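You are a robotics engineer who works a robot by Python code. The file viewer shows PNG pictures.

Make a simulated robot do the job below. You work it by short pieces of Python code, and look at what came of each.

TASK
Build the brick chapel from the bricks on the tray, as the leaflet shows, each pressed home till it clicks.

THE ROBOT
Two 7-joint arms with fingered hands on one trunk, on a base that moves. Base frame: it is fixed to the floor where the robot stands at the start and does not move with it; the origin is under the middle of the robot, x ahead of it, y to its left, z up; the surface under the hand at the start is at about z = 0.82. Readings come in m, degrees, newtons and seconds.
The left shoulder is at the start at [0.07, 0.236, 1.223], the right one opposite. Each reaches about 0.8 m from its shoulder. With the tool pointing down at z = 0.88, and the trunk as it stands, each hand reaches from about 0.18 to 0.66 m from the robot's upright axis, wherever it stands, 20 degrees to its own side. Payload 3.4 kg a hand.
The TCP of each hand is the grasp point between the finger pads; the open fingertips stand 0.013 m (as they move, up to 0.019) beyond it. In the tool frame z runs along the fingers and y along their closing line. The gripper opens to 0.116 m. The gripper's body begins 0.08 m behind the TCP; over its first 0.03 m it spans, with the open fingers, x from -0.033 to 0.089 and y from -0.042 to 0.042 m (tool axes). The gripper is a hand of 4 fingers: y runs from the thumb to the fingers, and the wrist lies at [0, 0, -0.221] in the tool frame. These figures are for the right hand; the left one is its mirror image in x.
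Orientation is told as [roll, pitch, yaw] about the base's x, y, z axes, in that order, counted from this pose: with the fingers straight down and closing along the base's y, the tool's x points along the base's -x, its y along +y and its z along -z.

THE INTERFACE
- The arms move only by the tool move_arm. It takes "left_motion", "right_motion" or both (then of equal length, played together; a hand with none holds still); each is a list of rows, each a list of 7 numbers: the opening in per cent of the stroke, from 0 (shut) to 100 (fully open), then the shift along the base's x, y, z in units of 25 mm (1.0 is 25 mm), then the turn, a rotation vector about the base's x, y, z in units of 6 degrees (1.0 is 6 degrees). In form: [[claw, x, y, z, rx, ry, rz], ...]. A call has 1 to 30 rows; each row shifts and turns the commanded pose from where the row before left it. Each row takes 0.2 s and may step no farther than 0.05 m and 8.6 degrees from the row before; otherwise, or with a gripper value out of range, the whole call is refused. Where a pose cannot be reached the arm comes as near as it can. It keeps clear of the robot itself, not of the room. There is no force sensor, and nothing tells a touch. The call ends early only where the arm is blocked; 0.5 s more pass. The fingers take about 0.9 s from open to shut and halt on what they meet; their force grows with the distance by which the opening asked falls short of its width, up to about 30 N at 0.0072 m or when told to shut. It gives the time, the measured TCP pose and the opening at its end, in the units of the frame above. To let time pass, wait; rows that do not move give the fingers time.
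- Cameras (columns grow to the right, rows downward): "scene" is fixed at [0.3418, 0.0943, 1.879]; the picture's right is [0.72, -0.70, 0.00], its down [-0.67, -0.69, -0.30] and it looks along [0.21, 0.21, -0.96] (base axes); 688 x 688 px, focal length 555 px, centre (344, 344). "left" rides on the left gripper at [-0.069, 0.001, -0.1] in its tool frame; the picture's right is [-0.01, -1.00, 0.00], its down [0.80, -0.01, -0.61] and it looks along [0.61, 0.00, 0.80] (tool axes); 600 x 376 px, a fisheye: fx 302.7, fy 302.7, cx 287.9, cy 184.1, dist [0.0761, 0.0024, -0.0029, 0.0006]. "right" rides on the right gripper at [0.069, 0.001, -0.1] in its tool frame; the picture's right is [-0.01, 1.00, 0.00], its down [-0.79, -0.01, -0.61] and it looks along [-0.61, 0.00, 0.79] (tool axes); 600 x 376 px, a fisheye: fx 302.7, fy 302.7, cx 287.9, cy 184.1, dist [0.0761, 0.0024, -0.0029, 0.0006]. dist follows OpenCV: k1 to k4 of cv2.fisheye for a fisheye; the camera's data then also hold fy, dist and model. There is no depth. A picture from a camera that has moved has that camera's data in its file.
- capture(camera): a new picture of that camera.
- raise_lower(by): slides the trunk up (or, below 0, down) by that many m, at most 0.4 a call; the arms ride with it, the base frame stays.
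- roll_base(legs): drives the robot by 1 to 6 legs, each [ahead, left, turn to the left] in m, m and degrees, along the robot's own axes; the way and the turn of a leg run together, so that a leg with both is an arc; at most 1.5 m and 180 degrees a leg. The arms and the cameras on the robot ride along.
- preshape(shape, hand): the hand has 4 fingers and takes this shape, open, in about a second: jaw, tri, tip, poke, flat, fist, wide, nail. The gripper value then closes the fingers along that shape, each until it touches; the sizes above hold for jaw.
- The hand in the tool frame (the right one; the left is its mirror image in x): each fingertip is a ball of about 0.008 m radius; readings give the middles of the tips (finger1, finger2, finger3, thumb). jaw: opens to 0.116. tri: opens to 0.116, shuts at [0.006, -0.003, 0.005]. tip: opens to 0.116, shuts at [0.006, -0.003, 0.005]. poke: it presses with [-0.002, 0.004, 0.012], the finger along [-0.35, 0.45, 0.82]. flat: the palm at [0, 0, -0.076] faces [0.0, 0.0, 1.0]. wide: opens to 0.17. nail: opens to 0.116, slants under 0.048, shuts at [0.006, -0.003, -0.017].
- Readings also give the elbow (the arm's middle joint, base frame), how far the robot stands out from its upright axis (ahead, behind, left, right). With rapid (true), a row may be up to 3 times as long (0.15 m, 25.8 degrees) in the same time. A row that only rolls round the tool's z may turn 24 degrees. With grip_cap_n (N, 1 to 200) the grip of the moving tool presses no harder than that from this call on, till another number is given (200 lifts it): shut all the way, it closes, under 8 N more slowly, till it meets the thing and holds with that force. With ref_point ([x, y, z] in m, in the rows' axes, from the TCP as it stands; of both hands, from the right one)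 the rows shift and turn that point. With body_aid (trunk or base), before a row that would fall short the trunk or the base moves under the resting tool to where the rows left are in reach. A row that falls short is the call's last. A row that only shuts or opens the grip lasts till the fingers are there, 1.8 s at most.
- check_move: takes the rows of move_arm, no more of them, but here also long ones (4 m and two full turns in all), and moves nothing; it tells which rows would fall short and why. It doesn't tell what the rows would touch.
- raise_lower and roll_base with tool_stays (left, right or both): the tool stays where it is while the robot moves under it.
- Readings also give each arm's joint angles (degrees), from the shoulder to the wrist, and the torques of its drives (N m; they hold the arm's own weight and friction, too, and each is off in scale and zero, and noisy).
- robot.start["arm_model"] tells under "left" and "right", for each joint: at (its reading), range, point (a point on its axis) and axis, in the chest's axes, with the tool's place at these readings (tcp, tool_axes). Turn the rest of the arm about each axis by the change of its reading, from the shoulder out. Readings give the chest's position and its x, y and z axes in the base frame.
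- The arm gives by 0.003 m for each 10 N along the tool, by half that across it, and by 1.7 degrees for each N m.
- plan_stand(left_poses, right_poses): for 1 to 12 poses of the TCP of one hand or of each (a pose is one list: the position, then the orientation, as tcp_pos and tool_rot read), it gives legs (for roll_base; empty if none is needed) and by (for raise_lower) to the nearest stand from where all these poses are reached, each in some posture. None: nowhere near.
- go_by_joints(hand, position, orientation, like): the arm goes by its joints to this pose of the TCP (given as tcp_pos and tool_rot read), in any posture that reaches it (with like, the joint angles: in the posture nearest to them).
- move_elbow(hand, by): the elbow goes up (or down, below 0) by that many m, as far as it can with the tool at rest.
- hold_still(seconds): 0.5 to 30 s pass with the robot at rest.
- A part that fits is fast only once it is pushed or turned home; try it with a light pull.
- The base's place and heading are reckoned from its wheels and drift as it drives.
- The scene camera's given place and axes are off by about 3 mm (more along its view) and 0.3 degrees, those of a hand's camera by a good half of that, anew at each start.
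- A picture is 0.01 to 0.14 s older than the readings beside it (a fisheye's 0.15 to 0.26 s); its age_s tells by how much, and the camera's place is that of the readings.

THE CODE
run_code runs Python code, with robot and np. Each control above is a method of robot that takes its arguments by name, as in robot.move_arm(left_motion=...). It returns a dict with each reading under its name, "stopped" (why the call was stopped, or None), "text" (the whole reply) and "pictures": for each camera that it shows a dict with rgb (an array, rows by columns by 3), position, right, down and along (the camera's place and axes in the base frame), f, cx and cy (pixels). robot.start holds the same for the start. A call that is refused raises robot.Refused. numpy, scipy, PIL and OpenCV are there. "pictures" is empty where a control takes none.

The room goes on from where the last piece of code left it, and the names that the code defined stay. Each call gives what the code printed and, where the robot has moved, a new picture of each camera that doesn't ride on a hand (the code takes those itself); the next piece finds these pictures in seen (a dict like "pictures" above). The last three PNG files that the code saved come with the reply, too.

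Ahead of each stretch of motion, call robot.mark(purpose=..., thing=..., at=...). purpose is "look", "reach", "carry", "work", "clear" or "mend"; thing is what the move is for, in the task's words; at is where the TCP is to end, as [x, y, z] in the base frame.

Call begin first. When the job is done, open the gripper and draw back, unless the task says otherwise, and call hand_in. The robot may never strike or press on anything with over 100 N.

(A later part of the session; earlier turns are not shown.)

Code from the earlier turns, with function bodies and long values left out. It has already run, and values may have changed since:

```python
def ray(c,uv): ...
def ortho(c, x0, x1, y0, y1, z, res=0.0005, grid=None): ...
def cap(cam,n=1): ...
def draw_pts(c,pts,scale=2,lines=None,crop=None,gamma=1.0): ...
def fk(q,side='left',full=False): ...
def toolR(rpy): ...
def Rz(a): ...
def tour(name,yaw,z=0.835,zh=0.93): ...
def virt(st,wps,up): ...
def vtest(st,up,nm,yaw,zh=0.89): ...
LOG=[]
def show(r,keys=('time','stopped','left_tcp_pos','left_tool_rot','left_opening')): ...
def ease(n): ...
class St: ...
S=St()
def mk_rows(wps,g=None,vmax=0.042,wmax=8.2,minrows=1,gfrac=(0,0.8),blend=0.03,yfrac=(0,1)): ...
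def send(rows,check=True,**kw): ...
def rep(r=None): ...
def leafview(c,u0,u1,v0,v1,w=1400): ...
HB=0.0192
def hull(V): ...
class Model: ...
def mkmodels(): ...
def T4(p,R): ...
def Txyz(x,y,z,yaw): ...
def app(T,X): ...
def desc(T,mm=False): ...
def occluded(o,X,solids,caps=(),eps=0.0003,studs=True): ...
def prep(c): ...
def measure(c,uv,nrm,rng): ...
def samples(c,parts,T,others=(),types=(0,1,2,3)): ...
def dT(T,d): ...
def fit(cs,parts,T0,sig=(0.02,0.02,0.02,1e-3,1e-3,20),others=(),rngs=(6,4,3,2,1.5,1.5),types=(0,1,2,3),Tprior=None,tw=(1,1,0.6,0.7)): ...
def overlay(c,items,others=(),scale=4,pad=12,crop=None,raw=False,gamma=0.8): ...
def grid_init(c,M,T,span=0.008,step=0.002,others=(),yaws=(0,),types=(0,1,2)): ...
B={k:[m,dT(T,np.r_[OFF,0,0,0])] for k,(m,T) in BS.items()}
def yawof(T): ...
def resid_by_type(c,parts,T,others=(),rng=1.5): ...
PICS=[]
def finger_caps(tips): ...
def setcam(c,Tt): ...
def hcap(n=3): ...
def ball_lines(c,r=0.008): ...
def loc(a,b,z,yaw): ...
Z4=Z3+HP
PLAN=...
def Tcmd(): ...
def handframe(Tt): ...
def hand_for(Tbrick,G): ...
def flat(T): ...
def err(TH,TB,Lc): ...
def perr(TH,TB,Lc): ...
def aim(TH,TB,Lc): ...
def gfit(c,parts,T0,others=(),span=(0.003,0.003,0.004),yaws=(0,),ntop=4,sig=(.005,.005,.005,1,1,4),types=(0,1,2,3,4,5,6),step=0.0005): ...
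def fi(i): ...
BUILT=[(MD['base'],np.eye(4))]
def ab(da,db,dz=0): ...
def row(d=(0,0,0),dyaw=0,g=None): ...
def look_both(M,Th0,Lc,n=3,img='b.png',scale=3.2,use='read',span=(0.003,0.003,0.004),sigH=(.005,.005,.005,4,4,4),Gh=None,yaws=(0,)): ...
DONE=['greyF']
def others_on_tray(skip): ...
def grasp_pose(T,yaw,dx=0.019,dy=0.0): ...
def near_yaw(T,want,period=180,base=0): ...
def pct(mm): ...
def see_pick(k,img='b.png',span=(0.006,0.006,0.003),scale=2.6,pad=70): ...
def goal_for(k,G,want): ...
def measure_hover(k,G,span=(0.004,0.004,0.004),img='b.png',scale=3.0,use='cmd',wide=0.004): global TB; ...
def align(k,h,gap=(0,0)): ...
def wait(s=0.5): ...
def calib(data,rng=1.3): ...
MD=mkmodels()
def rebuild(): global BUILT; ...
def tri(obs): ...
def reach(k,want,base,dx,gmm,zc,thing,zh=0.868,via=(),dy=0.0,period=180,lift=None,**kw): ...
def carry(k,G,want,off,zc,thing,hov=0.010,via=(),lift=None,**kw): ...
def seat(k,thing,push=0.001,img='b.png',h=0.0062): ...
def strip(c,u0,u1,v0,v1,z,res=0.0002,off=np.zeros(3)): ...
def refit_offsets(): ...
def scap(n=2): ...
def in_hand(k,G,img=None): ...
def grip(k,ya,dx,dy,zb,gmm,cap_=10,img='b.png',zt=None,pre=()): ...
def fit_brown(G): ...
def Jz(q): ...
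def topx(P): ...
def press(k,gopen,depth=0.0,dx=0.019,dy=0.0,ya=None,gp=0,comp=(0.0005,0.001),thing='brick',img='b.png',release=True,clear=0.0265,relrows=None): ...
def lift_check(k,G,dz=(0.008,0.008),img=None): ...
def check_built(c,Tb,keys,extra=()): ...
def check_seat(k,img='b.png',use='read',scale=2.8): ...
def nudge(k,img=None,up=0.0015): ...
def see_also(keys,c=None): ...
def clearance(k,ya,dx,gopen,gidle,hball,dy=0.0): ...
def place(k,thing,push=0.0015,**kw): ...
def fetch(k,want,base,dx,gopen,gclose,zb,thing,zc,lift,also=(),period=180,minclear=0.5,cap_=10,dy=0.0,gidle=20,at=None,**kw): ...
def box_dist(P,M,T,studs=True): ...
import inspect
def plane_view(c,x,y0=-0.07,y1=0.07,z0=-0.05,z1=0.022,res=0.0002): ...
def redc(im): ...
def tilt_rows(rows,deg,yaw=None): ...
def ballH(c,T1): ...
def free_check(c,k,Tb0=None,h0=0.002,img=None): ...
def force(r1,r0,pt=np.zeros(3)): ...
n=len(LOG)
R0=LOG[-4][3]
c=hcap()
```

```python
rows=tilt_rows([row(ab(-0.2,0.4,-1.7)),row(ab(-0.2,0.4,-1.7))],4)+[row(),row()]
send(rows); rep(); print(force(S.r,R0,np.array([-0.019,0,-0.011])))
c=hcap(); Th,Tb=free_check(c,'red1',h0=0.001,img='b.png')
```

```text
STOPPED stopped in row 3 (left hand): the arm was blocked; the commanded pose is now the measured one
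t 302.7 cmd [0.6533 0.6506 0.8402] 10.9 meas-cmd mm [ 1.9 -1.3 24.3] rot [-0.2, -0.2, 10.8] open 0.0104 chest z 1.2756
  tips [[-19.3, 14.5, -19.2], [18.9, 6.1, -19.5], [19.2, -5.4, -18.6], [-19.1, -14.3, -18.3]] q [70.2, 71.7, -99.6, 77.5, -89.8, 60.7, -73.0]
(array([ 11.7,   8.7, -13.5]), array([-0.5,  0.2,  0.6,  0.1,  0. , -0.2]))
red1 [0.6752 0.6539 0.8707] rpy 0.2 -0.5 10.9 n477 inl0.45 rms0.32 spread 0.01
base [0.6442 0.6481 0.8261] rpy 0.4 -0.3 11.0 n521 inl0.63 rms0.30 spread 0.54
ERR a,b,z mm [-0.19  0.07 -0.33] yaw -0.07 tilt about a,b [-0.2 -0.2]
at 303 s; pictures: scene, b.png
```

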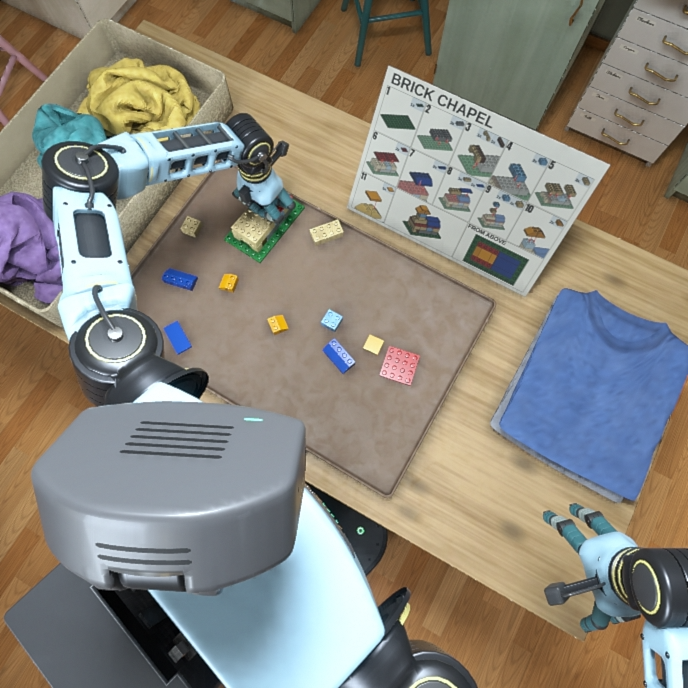

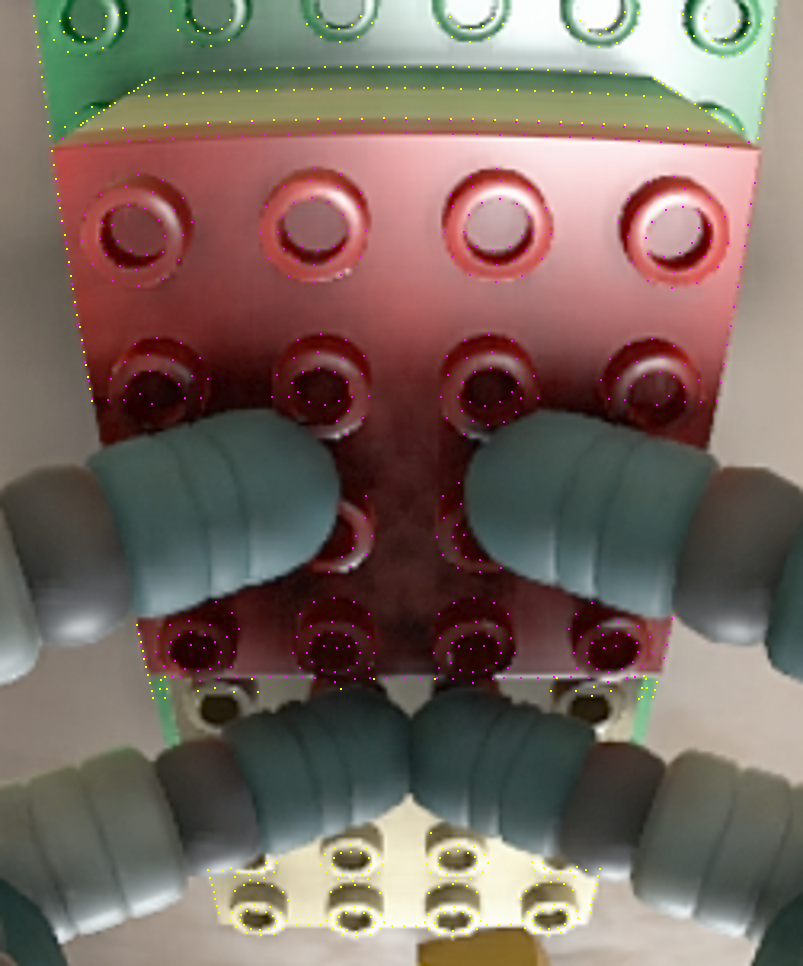

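```python
DONE.append('red1'); rebuild(); TB=flat(Tb); TB[2,3]=0.8263
robot.mark(purpose='clear',thing='red plate',at=[0.654,0.645,0.890])
S.p=np.array(S.r['left_tcp_pos']); S.R=toolR(S.r['left_tool_rot']); S.yaw=S.r['left_tool_rot'][2]
send([row(g=pct(18)),row((0,0,0.010),g=pct(18)),row((0,-0.003,0.016),g=pct(18))],grip_cap_n=200); rep()
def resync(off=(-0.0006,0,-0.0007)):
    S.p=np.array(S.r['left_tcp_pos'])-np.array(off); S.R=toolR(S.r['left_tool_rot']); S.yaw=S.r['left_tool_rot'][2]
resync(); print(S.p,S.r['left_tool_rot'])
c=hcap(); Th,Tb=free_check(c,'red1',h0=0.0,img='b.png')
```

```text
t 304.5 cmd [0.6552 0.6463 0.8905] 10.8 meas-cmd mm [ 3.5  1.3 -3.9] rot [-0.4, 0.9, 10.6] open 0.0186 chest z 1.2768
  tips [[-19.4, 18.1, -16.7], [18.9, 17.1, -16.9], [18.9, -19.0, -17.6], [-17.7, -17.6, -17.3]] q [72.4, 73.0, -98.3, 79.5, -90.0, 65.0, -72.5]
[0.6593 0.6476 0.8873] [-0.4, 0.9, 10.6]
red1 [0.6762 0.6522 0.8711] rpy 0.6 -0.1 11.6 n492 inl0.52 rms0.28 spread 0.01
base [0.6449 0.6460 0.8262] rpy 0.2 -0.1 11.6 n1247 inl0.58 rms0.28 spread 0.01
ERR a,b,z mm [-0.04  0.03 -0.01] yaw -0.03 tilt about a,b [ 0.3 -0.1]
at 304 s; pictures: scene, b.png
```

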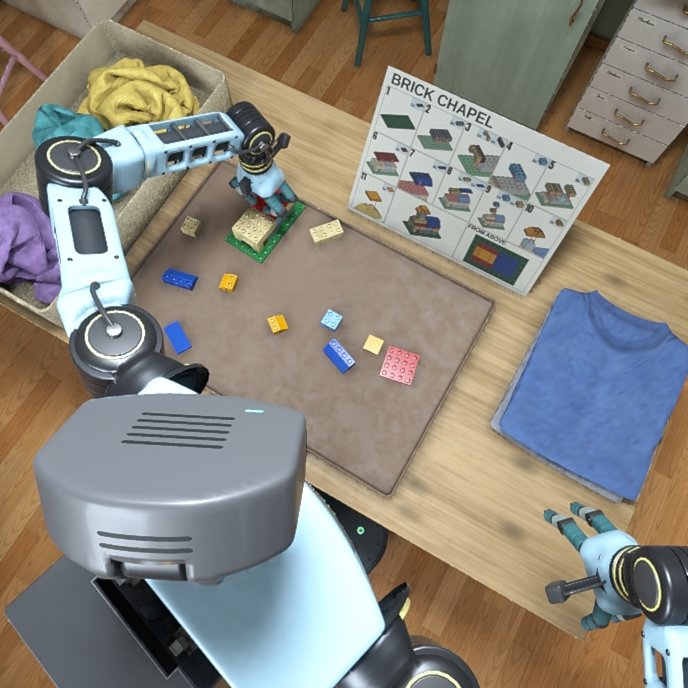

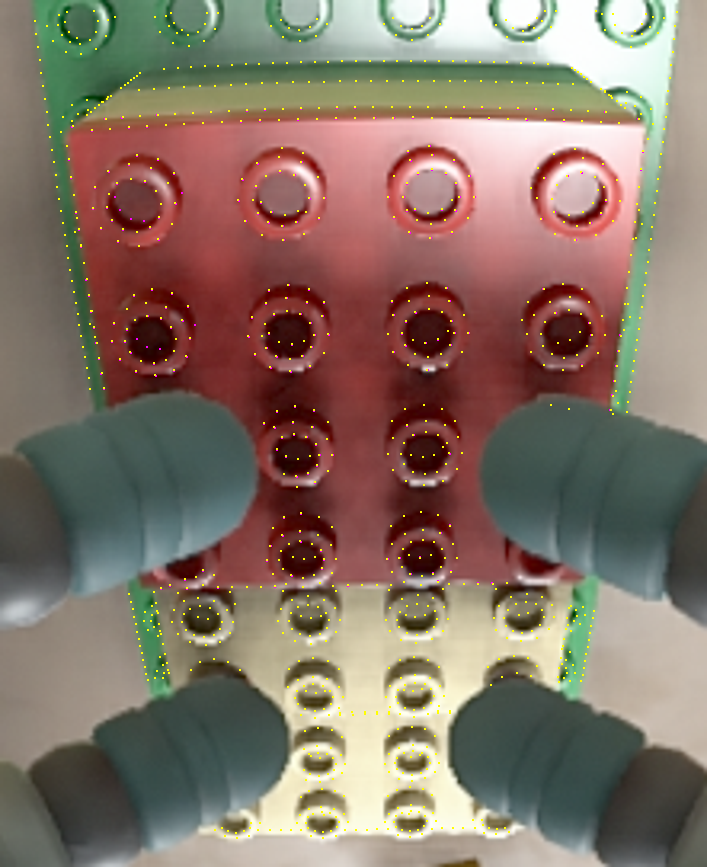

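```python
TB=Txyz(0.6455,0.6460,0.8263,11.6)
S.R=toolR([-0.4,0.75,10.7]); S.yaw=10.7
def level(rows,n=2):
    z=S.R[:,2]; w=np.cross(z,[0,0,-1.]); w=np.degrees(w/np.linalg.norm(w)*np.arcsin(np.linalg.norm(w))) if np.linalg.norm(w)>1e-9 else np.zeros(3)
    for r_ in rows[:n]: r_[4]+=float(w[0]/n/6); r_[5]+=float(w[1]/n/6)
    return rows
T=B['red2'][1]; ya=near_yaw(T,27,90); p=grasp_pose(T,ya,0.0197,0)
robot.mark(purpose='reach',thing='second red plate',at=[round(p[0],4),round(p[1],4),0.8235])
rows=level(mk_rows([(0.655,0.56,0.890,None),(p[0],p[1]+0.01,0.868,None),(p[0],p[1],0.838,ya)],g=pct(20),yfrac=(0.25,0.9),blend=0.03))+[row(g=pct(20))]*2
send(rows); rep(); print(S.R.round(3))
c,T=see_pick('red2'); print(ballH(c,T)); see_also(['otile'])
```

```text
t 308.6 cmd [0.6014 0.2179 0.838 ] 27.2 meas-cmd mm [ 0.4 -0.2 -3.2] rot [0.2, 0.0, 27.6] open 0.0188 chest z 1.2782
  tips [[-18.7, 18.2, -18.2], [18.9, 17.1, -16.9], [18.9, -19.0, -17.6], [-18.4, -17.2, -16.6]] q [64.0, 25.4, -100.3, 96.6, -117.0, 72.8, 15.1]
[[-0.889 -0.458  0.   ]
 [-0.458  0.889  0.   ]
 [-0.     0.    -1.   ]]
red2 [0.6216 0.2283 0.8292] rpy -0.0 -0.1 26.4 n484 inl0.52 rms0.28 spread 0.0 shift [2.7 1.4 2.9]
[[-4.3, 18.1, 27.0], [-41.8, 16.5, 25.8], [-41.3, -19.6, 26.4], [-4.0, -17.3, 25.4]]
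   otile [0.6159 0.2944 0.8293] rpy -0.0 0.0 19.6 n81 inl1.28 rms0.19 spread 0.0 [1.5 0.  3.5]
at 309 s; pictures: scene, b.png
```

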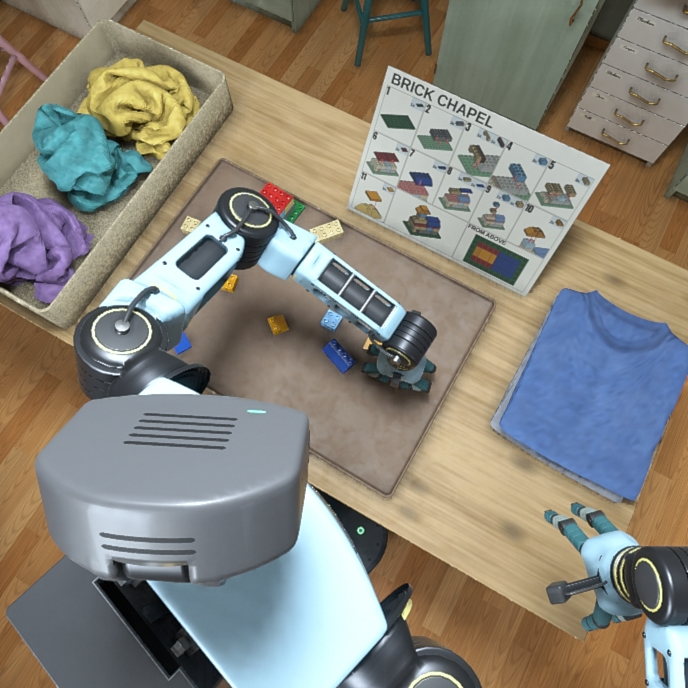

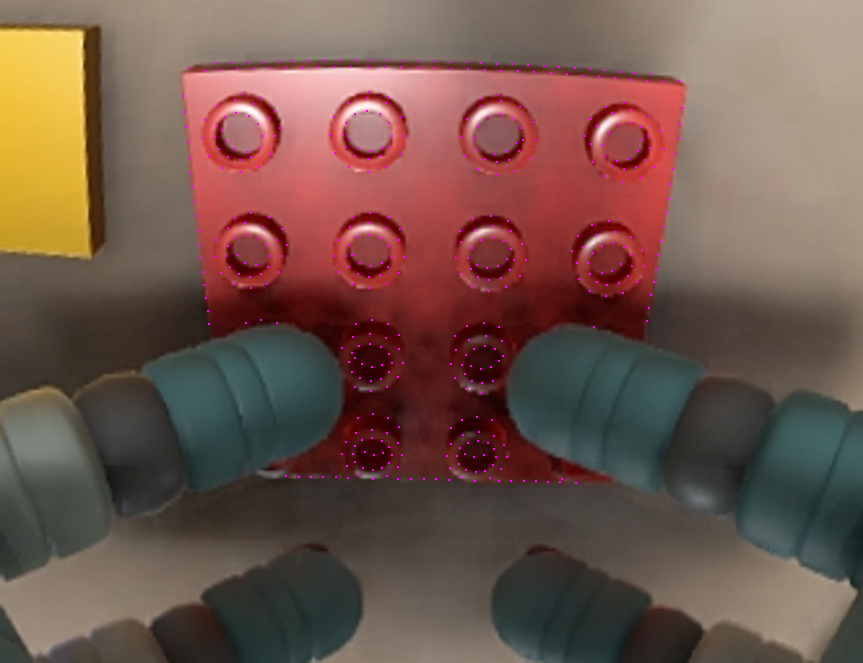

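```python
ya=near_yaw(T,S.yaw,90); p=grasp_pose(T,ya,0.0193,0.0); z0=T[2,3]
rows=mk_rows([(p[0],p[1],z0+0.006,None),(p[0],p[1],z0-0.0011,ya)],minrows=3,blend=0.004)+[row(),row(g=0)]; S.g=0
rows+=[row((0,0,-0.002)),row(),row(),row()]
send(rows,grip_cap_n=5); rep()
c=hcap(); T1,info=gfit(c,MD['p44'],T,span=(0.003,0.003,0.004),yaws=(-1,0,1),sig=(.01,.01,.01,3,3,15),step=0.0006); print(desc(T1),fi(info)); bh=ballH(c,T1); print('balls in plate frame',bh)
G0=np.linalg.inv(handframe(c['Tt']))@T1; print(desc(G0,True))
if max(bh[0][2],bh[3][2])<15.8 and abs(bh[0][1])>12.5 and abs(bh[3][1])>12.5:
    robot.mark(purpose='carry',thing='second red plate',at=((TB@PLAN['red2'])[:3,3]+[-0.019,-0.004,0.0]).round(4).tolist())
    G,held=lift_check('red2',G0,dz=(0.008,0.008),img='b.png')
else: draw_pts(c,None,scale=4,lines=ball_lines(c),crop=(140,40,440,310),gamma=0.6).save('b.png')
```

```text
t 310.9 cmd [0.6043 0.2197 0.8261] 26.4 meas-cmd mm [-0.7  0.3 -2.3] rot [0.4, 0.3, 26.5] open 0.0067 chest z 1.2783
  tips [[-19.0, 14.8, -17.1], [20.0, 5.4, -17.7], [18.8, -7.1, -17.9], [-19.1, -12.7, -16.4]] q [63.2, 24.8, -100.9, 94.5, -117.3, 71.5, 13.2]
[0.6223 0.2302 0.8289] rpy -0.0 -0.4 26.4 n475 inl0.48 rms0.26 spread 0.0
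balls in plate frame [[-1.6, 13.4, 14.3], [-40.6, 4.0, 15.2], [-39.4, -8.5, 15.4], [-1.6, -14.1, 13.6]]
[20.75 1.44 2.80]mm rpy -0.00 -0.41 0.02
t 311.8 cmd [0.6043 0.2197 0.8421] 26.4 meas-cmd mm [-1.4 -0.2 -2.7] rot [0.4, 0.3, 26.5] open 0.0068 chest z 1.2782
  tips [[-19.0, 14.8, -17.1], [20.0, 5.4, -17.7], [18.8, -7.1, -17.9], [-19.1, -12.7, -16.4]] q [64.4, 25.8, -100.1, 97.1, -116.4, 73.2, 14.0]
red2 [0.6222 0.2302 0.8448] rpy -0.1 -0.5 26.4 n475 inl0.47 rms0.27 spread 0.0 | in hand [20.71 1.43 2.70]mm rpy -0.13 -0.47 0.04 HELD
at 312 s; pictures: scene, b.png
```

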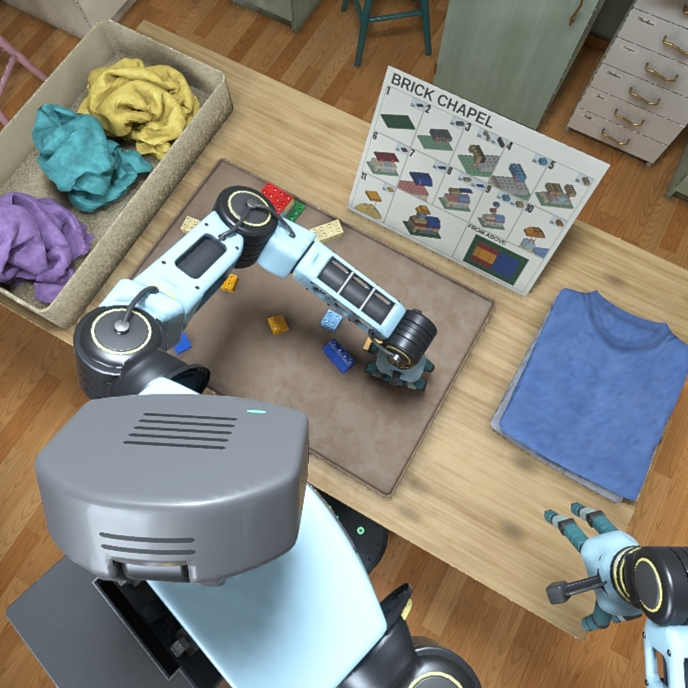

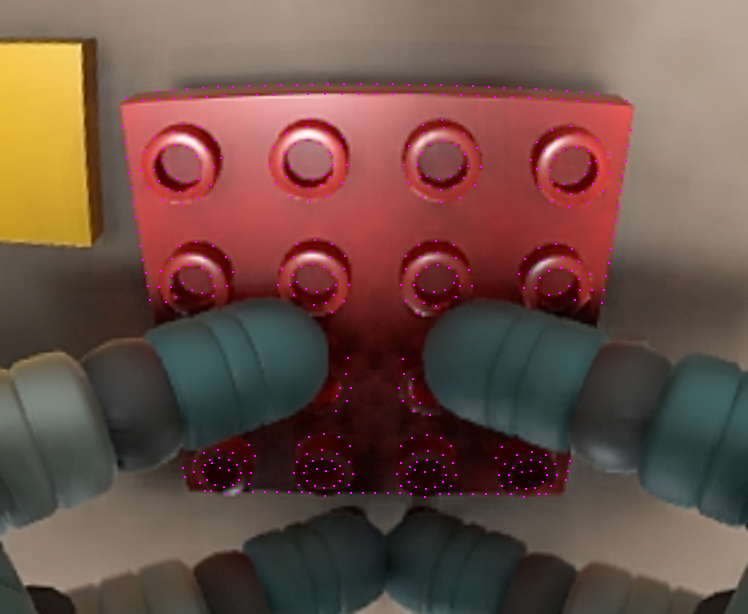

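```python
S.p[2]-=0.002
for k_ in ('otile',): B[k_][1][2,3]-=0.002
p,ya=goal_for('red2',G,11); q=p+ab(-3,0)
robot.mark(purpose='carry',thing='second red plate',at=p.round(4).tolist())
send(mk_rows([(S.p[0],S.p[1]+0.02,0.875,None),(q[0],0.52,0.892,None),(q[0],q[1],0.892,None),(q[0],q[1],q[2]+0.010,ya)],yfrac=(0.1,0.85),blend=0.02)+[row(),row()]); rep()
G=measure_hover('red2',G,wide=0.005)
```

```text
t 315.8 cmd [0.5912 0.6334 0.8784] 11.6 meas-cmd mm [-1.7  1.7 -0.4] rot [0.1, 0.2, 11.7] open 0.0071 chest z 1.2751
  tips [[-19.0, 14.8, -17.1], [20.0, 5.4, -17.7], [18.8, -7.1, -17.9], [-19.1, -12.7, -16.4]] q [67.8, 85.8, -98.2, 98.3, -96.7, 60.4, -63.8]
held [20.74 1.32 2.31]mm rpy -0.44 -0.49 0.15 n473 inl0.47 rms0.30 spread 0.02
base [0.6460 0.6436 0.8271] rpy 0.2 -0.1 11.7 n153 inl0.82 rms0.25 spread 3.87
ERR a,b,z mm [-2.93  2.55  8.88] yaw 0.06 tilt about a,b [-0.6 -0.4]
at 316 s; pictures: scene, b.png
```

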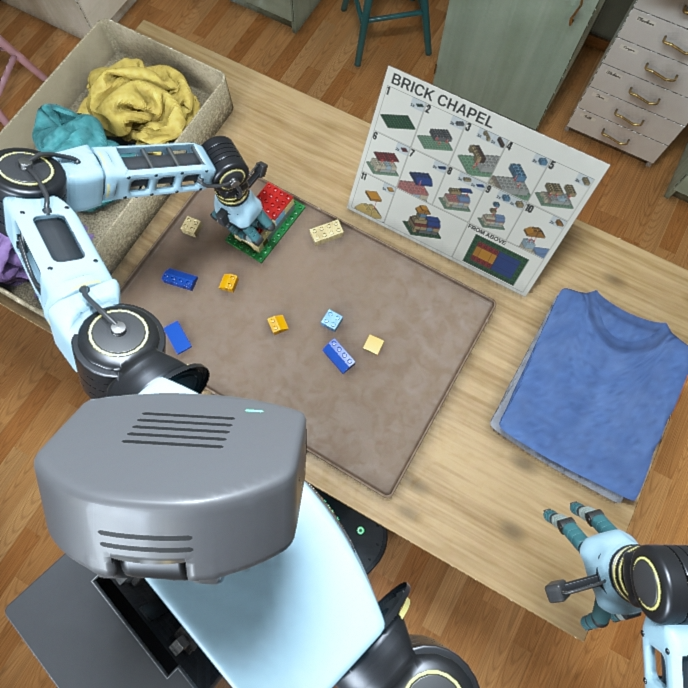

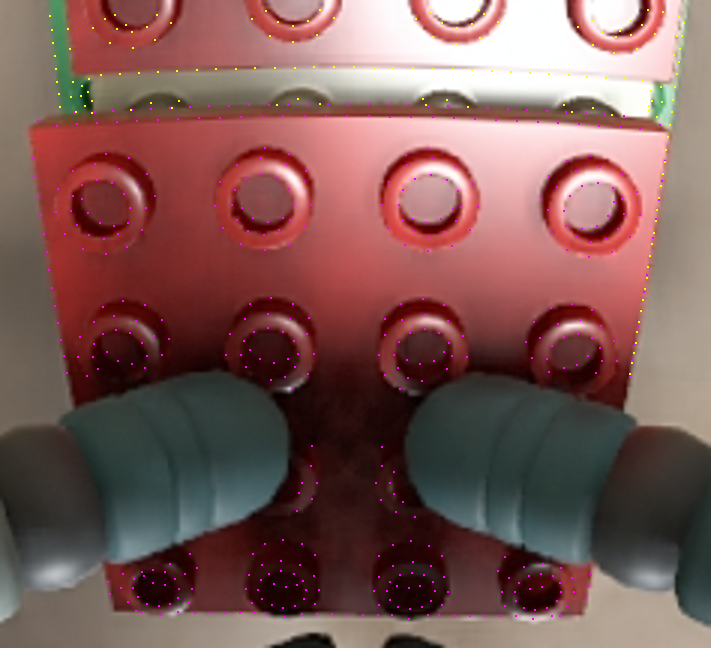

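```python
robot.mark(purpose='work',thing='set second red plate on its studs',at=(S.p+ab(2.9,-1.5,-6)).round(4).tolist())
send([row(ab(0.8,-0.9,-1.8)),row(ab(0.7,-0.3,-1.9)),row(),row()]); rep()
G=measure_hover('red2',S.G,wide=0.003,use='z')
```

```text
t 316.7 cmd [0.5929 0.6325 0.8747] 11.6 meas-cmd mm [-0.9  0.1 -0.2] rot [0.1, 0.2, 11.7] open 0.0071 chest z 1.2751
  tips [[-19.0, 14.8, -17.1], [20.0, 5.4, -17.7], [18.8, -7.1, -17.9], [-19.1, -12.7, -16.4]] q [67.5, 84.9, -98.3, 97.7, -96.9, 60.0, -63.4]
held [20.76 1.32 2.35]mm rpy -0.50 -0.45 0.11 n474 inl0.49 rms0.28 spread 0.0
base [0.6458 0.6451 0.8266] rpy 0.5 -0.2 11.9 n124 inl0.76 rms0.24 spread 1.53
ERR a,b,z mm [-1.41  0.26  5.52] yaw -0.25 tilt about a,b [-1.  -0.2]
at 317 s; pictures: scene, b.png
```

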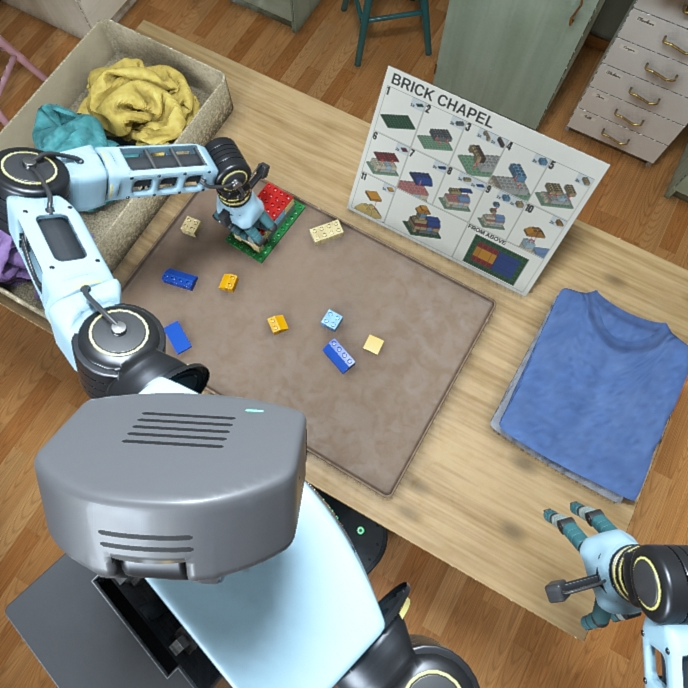

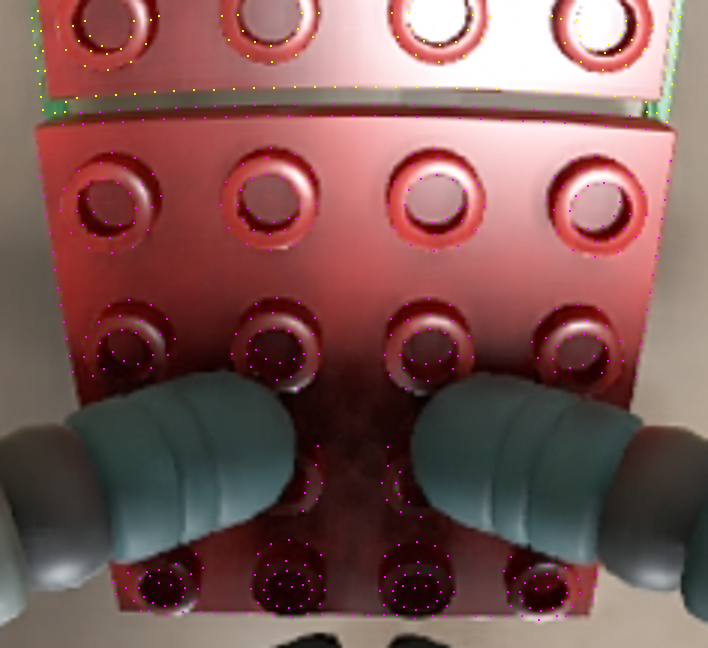

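```python
send([row(ab(1.4,-0.1,0),0.2),row(),row((0,0,-0.003)),row()]); rep(); R0=S.r
G=measure_hover('red2',S.G,wide=0.003,use='z')
```

```text
t 317.7 cmd [0.5943 0.6327 0.8717] 11.8 meas-cmd mm [-1.5 -0.2  0.7] rot [0.1, 0.1, 11.7] open 0.0071 chest z 1.2752
  tips [[-19.0, 14.8, -17.1], [20.0, 5.4, -17.7], [18.8, -7.1, -17.9], [-19.1, -12.7, -16.4]] q [67.3, 84.5, -98.3, 97.1, -96.8, 59.7, -63.6]
held [20.66 1.34 2.36]mm rpy 0.27 0.19 0.12 n478 inl0.48 rms0.29 spread 0.05
base [0.6454 0.6452 0.8256] rpy 0.3 -0.2 11.8 n148 inl0.66 rms0.30 spread 1.04
ERR a,b,z mm [ 0.32 -0.16  4.5 ] yaw 0.05 tilt about a,b [-0.1  0.4]
at 318 s; pictures: scene, b.png
```

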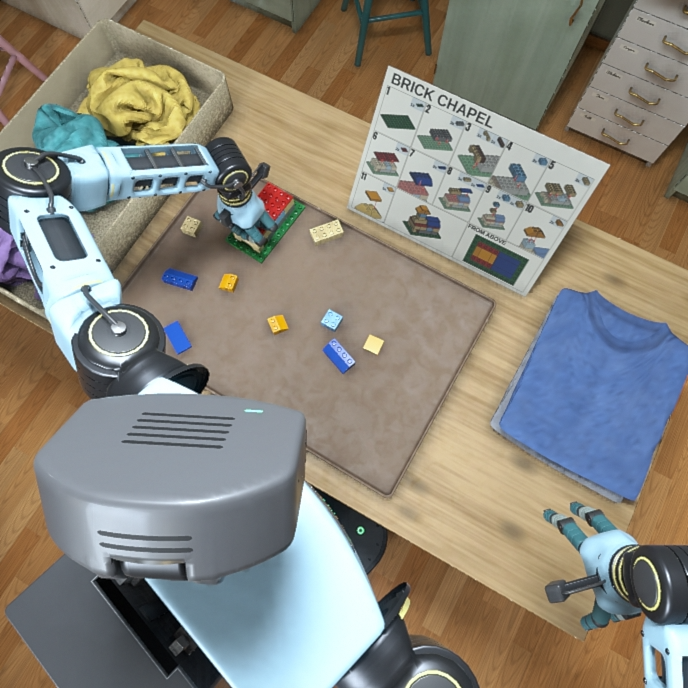

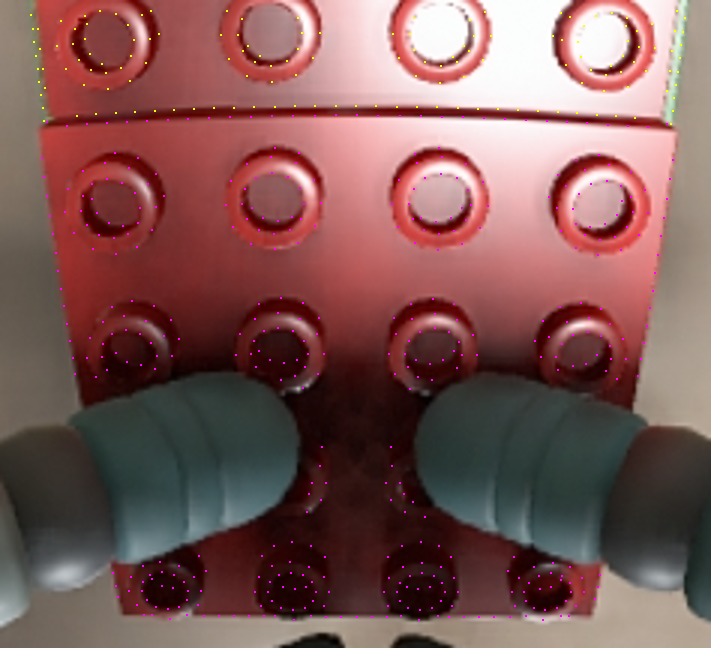

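```python
robot.mark(purpose='work',thing='press second red plate home',at=(S.p+[0,0,-0.005]).round(4).tolist())
send([row((0.0001,0.0003,-d)) for d in (0.005,0.006,0.006,0.005,0.004,0.0025)]+[row(),row()]); rep(); print(force(S.r,R0,np.array([-0.019,0,-0.011])))
c=hcap(); Th,Tb=free_check(c,'red2',h0=0.001,img='b.png')
```

```text
t 319.3 cmd [0.5949 0.6345 0.8432] 11.8 meas-cmd mm [-1.5 -2.6 20.1] rot [0.2, -1.9, 11.7] open 0.0107 chest z 1.2794
  tips [[-18.6, 17.5, -20.7], [19.2, 5.7, -19.7], [19.1, -6.5, -19.0], [-19.5, -12.2, -20.5]] q [66.4, 82.6, -100.3, 94.4, -97.3, 55.3, -63.8]
(array([  6.2,   1.1, -44.8]), array([ 0.2, -0.1, -0.2, -0.1,  0.1,  0.3]))
red2 [0.6124 0.6389 0.8708] rpy 0.4 -0.2 11.8 n488 inl0.46 rms0.28 spread 0.0
base [0.6446 0.6464 0.8258] rpy 0.9 -1.0 11.8 n162 inl0.75 rms0.26 spread 2.06
ERR a,b,z mm [-0.24 -0.04  0.77] yaw 0.03 tilt about a,b [-0.5  0.8]
at 319 s; pictures: scene, b.png
```

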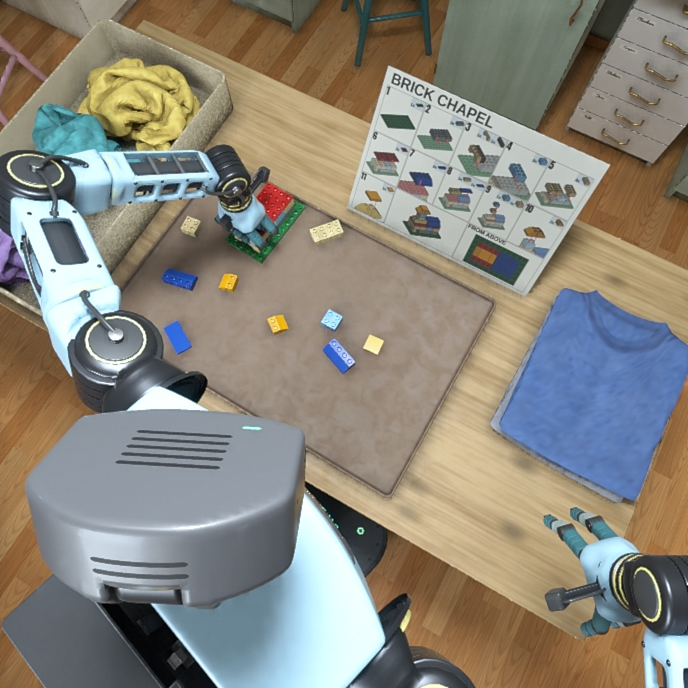

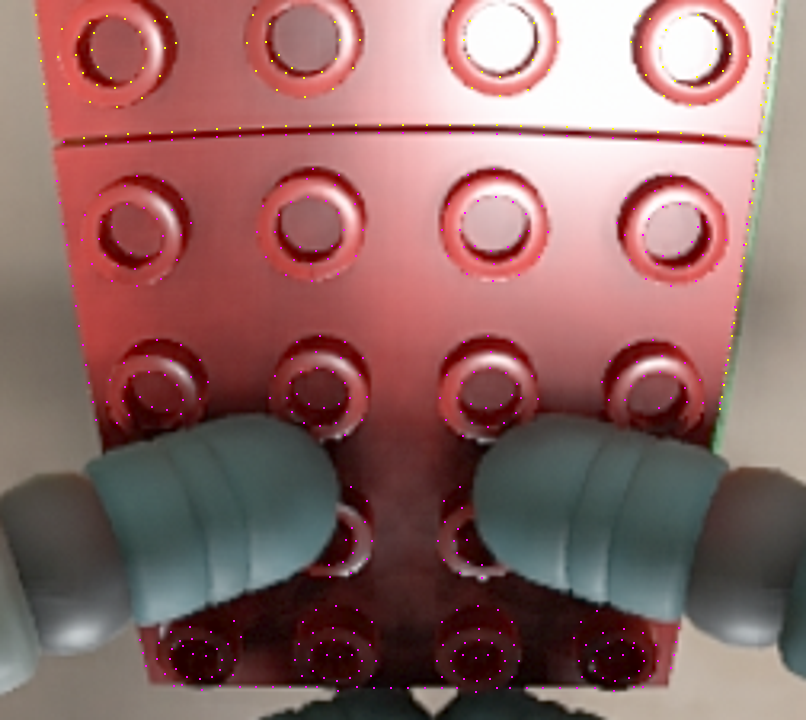

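```python
DONE.append('red2'); rebuild()
robot.mark(purpose='clear',thing='second red plate',at=[0.590,0.633,0.905])
send([row((-0.0003,-0.001,0.011)),row((-0.0003,-0.0008,0.009),g=pct(18)),row((0,0,0.006),g=pct(18)),row((0,0,0.014),g=pct(18)),row((-0.002,0,0.022),g=pct(18))],grip_cap_n=200); rep()
S.r=robot.preshape(shape='jaw',hand='left'); S.g=100
c=hcap(); Tb,i2=gfit(c,BUILT,flat(TB),sig=(.005,.005,.005,1.5,1.5,3),span=(0.005,0.005,0.003),yaws=(-1,0,1)); print(desc(Tb),fi(i2))
check_built(c,Tb,['red1','red2']); overlay(c,[(BUILT,Tb)],scale=3,pad=10,gamma=0.65).save('b.png')
PLAN['sl2']=loc(7,4,Z4,180); PLAN['sl1']=loc(7,2,Z4,0)
print('sl2',clearance('sl2',27.3,0.0232,72,20,0.011),'sl1',clearance('sl1',-3.6,0.0152,72,20,0.011))
```

```text
t 320.9 cmd [0.5923 0.6327 0.9052] 11.8 meas-cmd mm [0.1 0.8 0.9] rot [0.0, -0.1, 11.6] open 0.0179 chest z 1.2794
  tips [[-19.4, 16.3, -18.5], [19.7, 17.1, -18.4], [18.9, -17.3, -18.2], [-19.2, -16.7, -17.9]] q [69.6, 87.7, -96.0, 100.6, -96.2, 64.2, -63.8]
[0.6453 0.6449 0.8265] rpy 0.1 -0.4 11.9 n858 inl0.63 rms0.26 spread 0.02
  red1 n42 inl0.42 rms0.20 spread 0.01 ERR a,b,z mm [-0.1  -0.11 -0.33] yaw -0.07 tilt about a,b [-0. -0.]
  red2 n494 inl0.37 rms0.26 spread 0.0 ERR a,b,z mm [-0.04  0.01  0.04] yaw -0.07 tilt about a,b [0.2 0.2]
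sl2 ('os1', 27.2) sl1 ('lb2', 13.2)
at 322 s; pictures: scene, b.png
```

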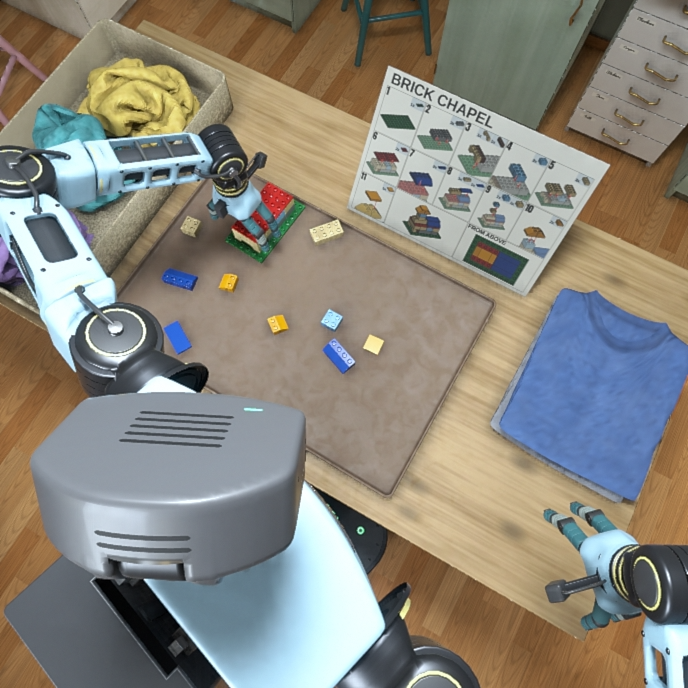

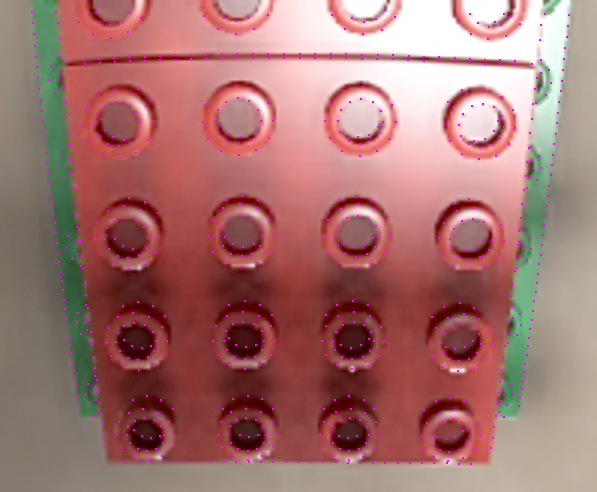

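```python
TB=Txyz(0.6453,0.6452,0.8263,11.9)
G=fetch('sl2',27,-90,0.0232,72,50,0.016,'blue slope',0.885,0.905,also=['os1'],period=360,via=[(0.50,0.65,0.903,None)],gfrac=(0.1,0.7))
if G is not None: overlay(PICS[-1],[(MD['s24'],handframe(Tcmd())@G)],scale=3,pad=40,gamma=0.6).save('b.png')
```

```text
t 323.9 cmd [0.4118 0.6622 0.866 ] 27.3 meas-cmd mm [-1.6  0.8 -1.1] rot [-0.2, 0.4, 27.4] open 0.0716 chest z 1.2739
  tips [[-18.4, 44.2, 4.1], [18.8, 44.1, 4.9], [18.9, -44.0, 5.2], [-17.8, -43.6, 4.5]] q [61.7, 114.8, -109.7, 118.3, -102.6, 44.7, -56.0]
sl2 [0.4329 0.6714 0.8272] rpy -0.1 -0.0 118.2 n274 inl0.61 rms0.33 spread 0.05 shift [ 0.5 -1.4  1.4]
   os1 [0.4976 0.5952 0.8268] rpy 0.0 0.1 -151.0 n156 inl0.74 rms0.27 spread 0.15 [ 0.9 -1.7  1. ]
clearance ('os1', 27.3)
t 325.9 cmd [0.4125 0.6605 0.8432] 28.2 meas-cmd mm [-1.2  1.6 -0.3] rot [0.0, 0.2, 28.3] open 0.0557 chest z 1.2738
  tips [[-19.1, 37.9, 4.5], [18.1, 32.8, 4.9], [19.1, -32.2, 3.9], [-19.2, -37.9, 4.9]] q [60.8, 110.7, -112.5, 115.4, -104.9, 40.8, -52.3]
in hand [24.42 0.27 -15.95]mm rpy -3.25 -0.24 89.67 n268 inl0.63 rms0.32 spread 1.48
t 327.1 cmd [0.4125 0.6605 0.8592] 28.2 meas-cmd mm [-2.1  1.7 -0.1] rot [0.0, 0.2, 28.3] open 0.0492 chest z 1.2718
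  tips [[-19.1, 37.9, 4.5], [19.3, 20.4, 3.1], [18.6, -20.8, 4.1], [-17.9, -36.5, 5.1]] q [62.5, 113.9, -111.1, 117.9, -104.0, 44.2, -53.9]
sl2 [0.4337 0.6727 0.8431] rpy -4.1 -0.1 118.0 n266 inl0.57 rms0.32 spread 5.71 | in hand [24.47 0.73 -16.03]mm rpy -4.05 -0.06 89.74 HELD
at 327 s; pictures: scene, b.png
```

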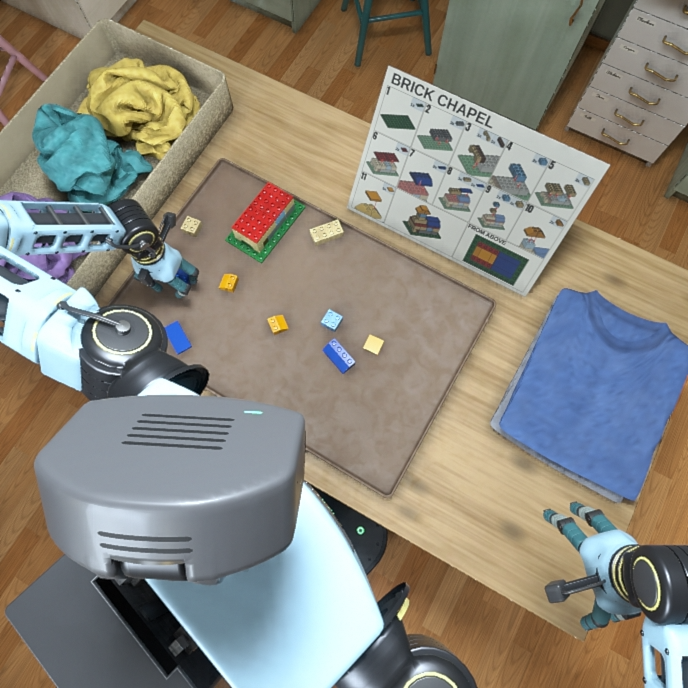

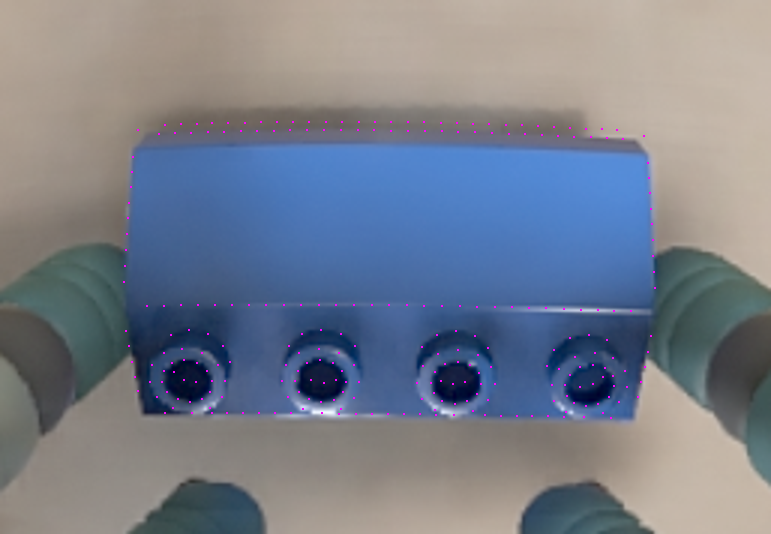

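```python
M=MD['s24']; print({k:(v.shape if hasattr(v,'shape') else (len(v) if isinstance(v,(list,tuple)) else v)) for k,v in vars(M).items()})
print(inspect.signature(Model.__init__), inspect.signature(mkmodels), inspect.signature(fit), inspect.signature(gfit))
import dis
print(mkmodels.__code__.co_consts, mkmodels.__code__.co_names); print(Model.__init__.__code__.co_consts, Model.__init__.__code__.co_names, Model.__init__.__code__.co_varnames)
c=PICS[-2]; T=flat(handframe(c['Tt'])@G); 
draw_pts(c,None,scale=5,crop=(190,70,400,220),gamma=0.6).save('a.png')
```

```text
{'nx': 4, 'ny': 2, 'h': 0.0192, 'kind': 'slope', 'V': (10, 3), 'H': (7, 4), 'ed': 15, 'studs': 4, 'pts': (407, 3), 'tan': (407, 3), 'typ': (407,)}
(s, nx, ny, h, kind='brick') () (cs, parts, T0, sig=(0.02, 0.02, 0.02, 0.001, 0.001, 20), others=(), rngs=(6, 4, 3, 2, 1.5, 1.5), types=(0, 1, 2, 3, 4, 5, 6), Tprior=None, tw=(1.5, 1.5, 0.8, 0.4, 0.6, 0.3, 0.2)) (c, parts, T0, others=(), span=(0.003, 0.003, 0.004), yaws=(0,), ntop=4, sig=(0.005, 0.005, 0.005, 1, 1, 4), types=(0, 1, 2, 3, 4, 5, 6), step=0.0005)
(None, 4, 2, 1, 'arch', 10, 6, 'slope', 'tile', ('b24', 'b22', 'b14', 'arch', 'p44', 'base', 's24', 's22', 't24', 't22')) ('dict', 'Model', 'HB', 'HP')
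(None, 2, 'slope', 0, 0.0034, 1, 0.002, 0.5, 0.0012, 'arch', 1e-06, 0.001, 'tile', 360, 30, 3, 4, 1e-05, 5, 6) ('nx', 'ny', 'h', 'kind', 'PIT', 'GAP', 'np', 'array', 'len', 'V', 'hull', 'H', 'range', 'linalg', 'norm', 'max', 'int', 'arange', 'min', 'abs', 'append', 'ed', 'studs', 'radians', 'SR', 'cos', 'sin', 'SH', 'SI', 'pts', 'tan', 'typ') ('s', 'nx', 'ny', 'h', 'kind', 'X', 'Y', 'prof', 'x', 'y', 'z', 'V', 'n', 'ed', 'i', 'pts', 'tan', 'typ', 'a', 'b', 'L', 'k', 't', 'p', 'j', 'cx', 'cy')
at 327 s; pictures: a.png
```

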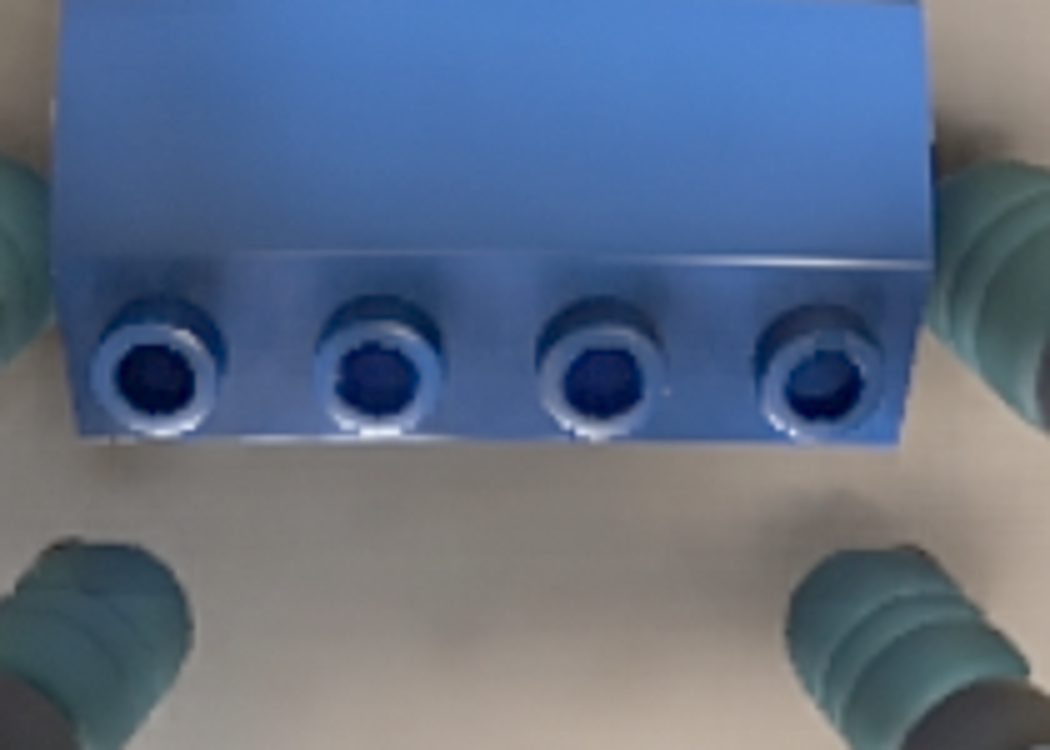

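```python
code0=Model.__init__.__code__
def slope_model(nx,lip):
    Model.__init__.__code__=code0.replace(co_consts=tuple(lip if (isinstance(x,float) and x==0.0034) else x for x in code0.co_consts))
    m=Model(nx,2,HB,'slope'); Model.__init__.__code__=code0; return m
for ci in (-3,-2):
  c=PICS[ci]
  for lip in (0.0034,0.0044,0.005,0.0055,0.006,0.0064,0.007):
    m=slope_model(4,lip); T1,info=gfit(c,m,B['sl2'][1],sig=(.005,.005,.005,3,3,5),span=(0.003,0.003,0.003),yaws=(-1,0,1)); print(ci,lip,desc(T1),fi(info))
```

```text
-3 0.0034 [0.4338 0.6720 0.8275] rpy -2.8 -0.5 117.9 n274 inl0.67 rms0.27 spread 0.34
-3 0.0044 [0.4327 0.6715 0.8268] rpy -0.1 -0.6 118.0 n270 inl0.61 rms0.33 spread 0.14
-3 0.005 [0.4326 0.6714 0.8269] rpy 0.2 -0.5 118.0 n274 inl0.64 rms0.34 spread 0.0
-3 0.0055 [0.4326 0.6713 0.8268] rpy 0.3 -0.5 118.0 n274 inl0.71 rms0.31 spread 0.01
-3 0.006 [0.4326 0.6714 0.8266] rpy -0.0 -0.5 118.0 n272 inl0.79 rms0.27 spread 0.02
-3 0.0064 [0.4327 0.6714 0.8266] rpy -0.2 -0.5 118.0 n272 inl0.79 rms0.25 spread 0.0
-3 0.007 [0.4328 0.6715 0.8266] rpy -0.4 -0.6 118.0 n270 inl0.79 rms0.24 spread 0.03
-2 0.0034 [0.4339 0.6722 0.8272] rpy -3.1 -0.2 117.9 n269 inl0.61 rms0.32 spread 1.44
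-2 0.0044 [0.4327 0.6718 0.8265] rpy -0.5 -0.7 118.0 n270 inl0.54 rms0.28 spread 1.92
-2 0.005 [0.4325 0.6717 0.8264] rpy -0.3 -0.4 118.2 n275 inl0.57 rms0.34 spread 0.16
-2 0.0055 [0.4325 0.6716 0.8263] rpy -0.3 -0.4 118.2 n275 inl0.63 rms0.35 spread 0.17
-2 0.006 [0.4325 0.6716 0.8262] rpy -0.4 -0.4 118.1 n273 inl0.67 rms0.32 spread 0.15
-2 0.0064 [0.4326 0.6716 0.8262] rpy -0.5 -0.3 118.0 n273 inl0.71 rms0.29 spread 0.08
-2 0.007 [0.4326 0.6716 0.8263] rpy -0.4 -0.4 117.9 n270 inl0.74 rms0.26 spread 0.01
at 327 s; pictures: none, as the robot has not moved
```

```python
MD['s24']=slope_model(4,0.0066); MD['s22']=slope_model(2,0.0066)
c=PICS[-1]; T1,info=gfit(c,MD['s24'],handframe(c['Tt'])@flat(G),sig=(.005,.005,.005,5,5,5),span=(0.003,0.003,0.003),yaws=(-1,0,1)); G=np.linalg.inv(handframe(c['Tt']))@T1; print(desc(G,True),fi(info))
TB11=TB.copy(); TB=Txyz(0.6418,0.6464,0.8263,11.9)
def carry2(k,G,want,off,zc,thing,hov=0.010,via=(),lift=None,**kw):
    p,ya=goal_for(k,G,want); q=p+ab(*off)
    robot.mark(purpose='carry',thing=thing,at=p.round(4).tolist())
    send(mk_rows([(S.p[0],S.p[1],zc if lift is None else lift,None),*via,(q[0],q[1],zc,None),(q[0],q[1],q[2]+hov,ya)],yfrac=kw.pop('yfrac',(0.1,0.85)),blend=kw.pop('blend',0.02))+[row(),row()]); rep()
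    return measure_hover(k,G,**kw)
G=carry2('sl2',G,101,(0,-3),0.914,'blue slope',hov=0.010,lift=0.895,via=[(0.52,0.655,0.914,None)],wide=0.005)
```

```text
[22.95 0.75 -17.04]mm rpy -0.68 -0.15 89.78 n271 inl0.69 rms0.29 spread 0.0
t 330.7 cmd [0.676  0.6434 0.9045] 102.1 meas-cmd mm [-2.1  1.2 -0.7] rot [0.1, 0.0, 102.1] open 0.0531 chest z 1.2764
  tips [[-18.7, 39.0, 4.8], [18.8, 28.0, 4.5], [18.0, -27.9, 3.9], [-17.4, -36.7, 5.1]] q [70.6, 72.1, -92.2, 79.0, -92.0, 68.6, 19.6]
held [23.33 0.80 -16.86]mm rpy -0.84 0.28 89.90 n269 inl0.67 rms0.27 spread 0.0
base [0.6438 0.6458 0.8270] rpy 0.2 0.0 11.8 n1389 inl0.68 rms0.29 spread 0.03
ERR a,b,z mm [-1.92 -1.31  9.44] yaw 0.24 tilt about a,b [ 0.6 -0.3]
at 331 s; pictures: scene, b.png
```

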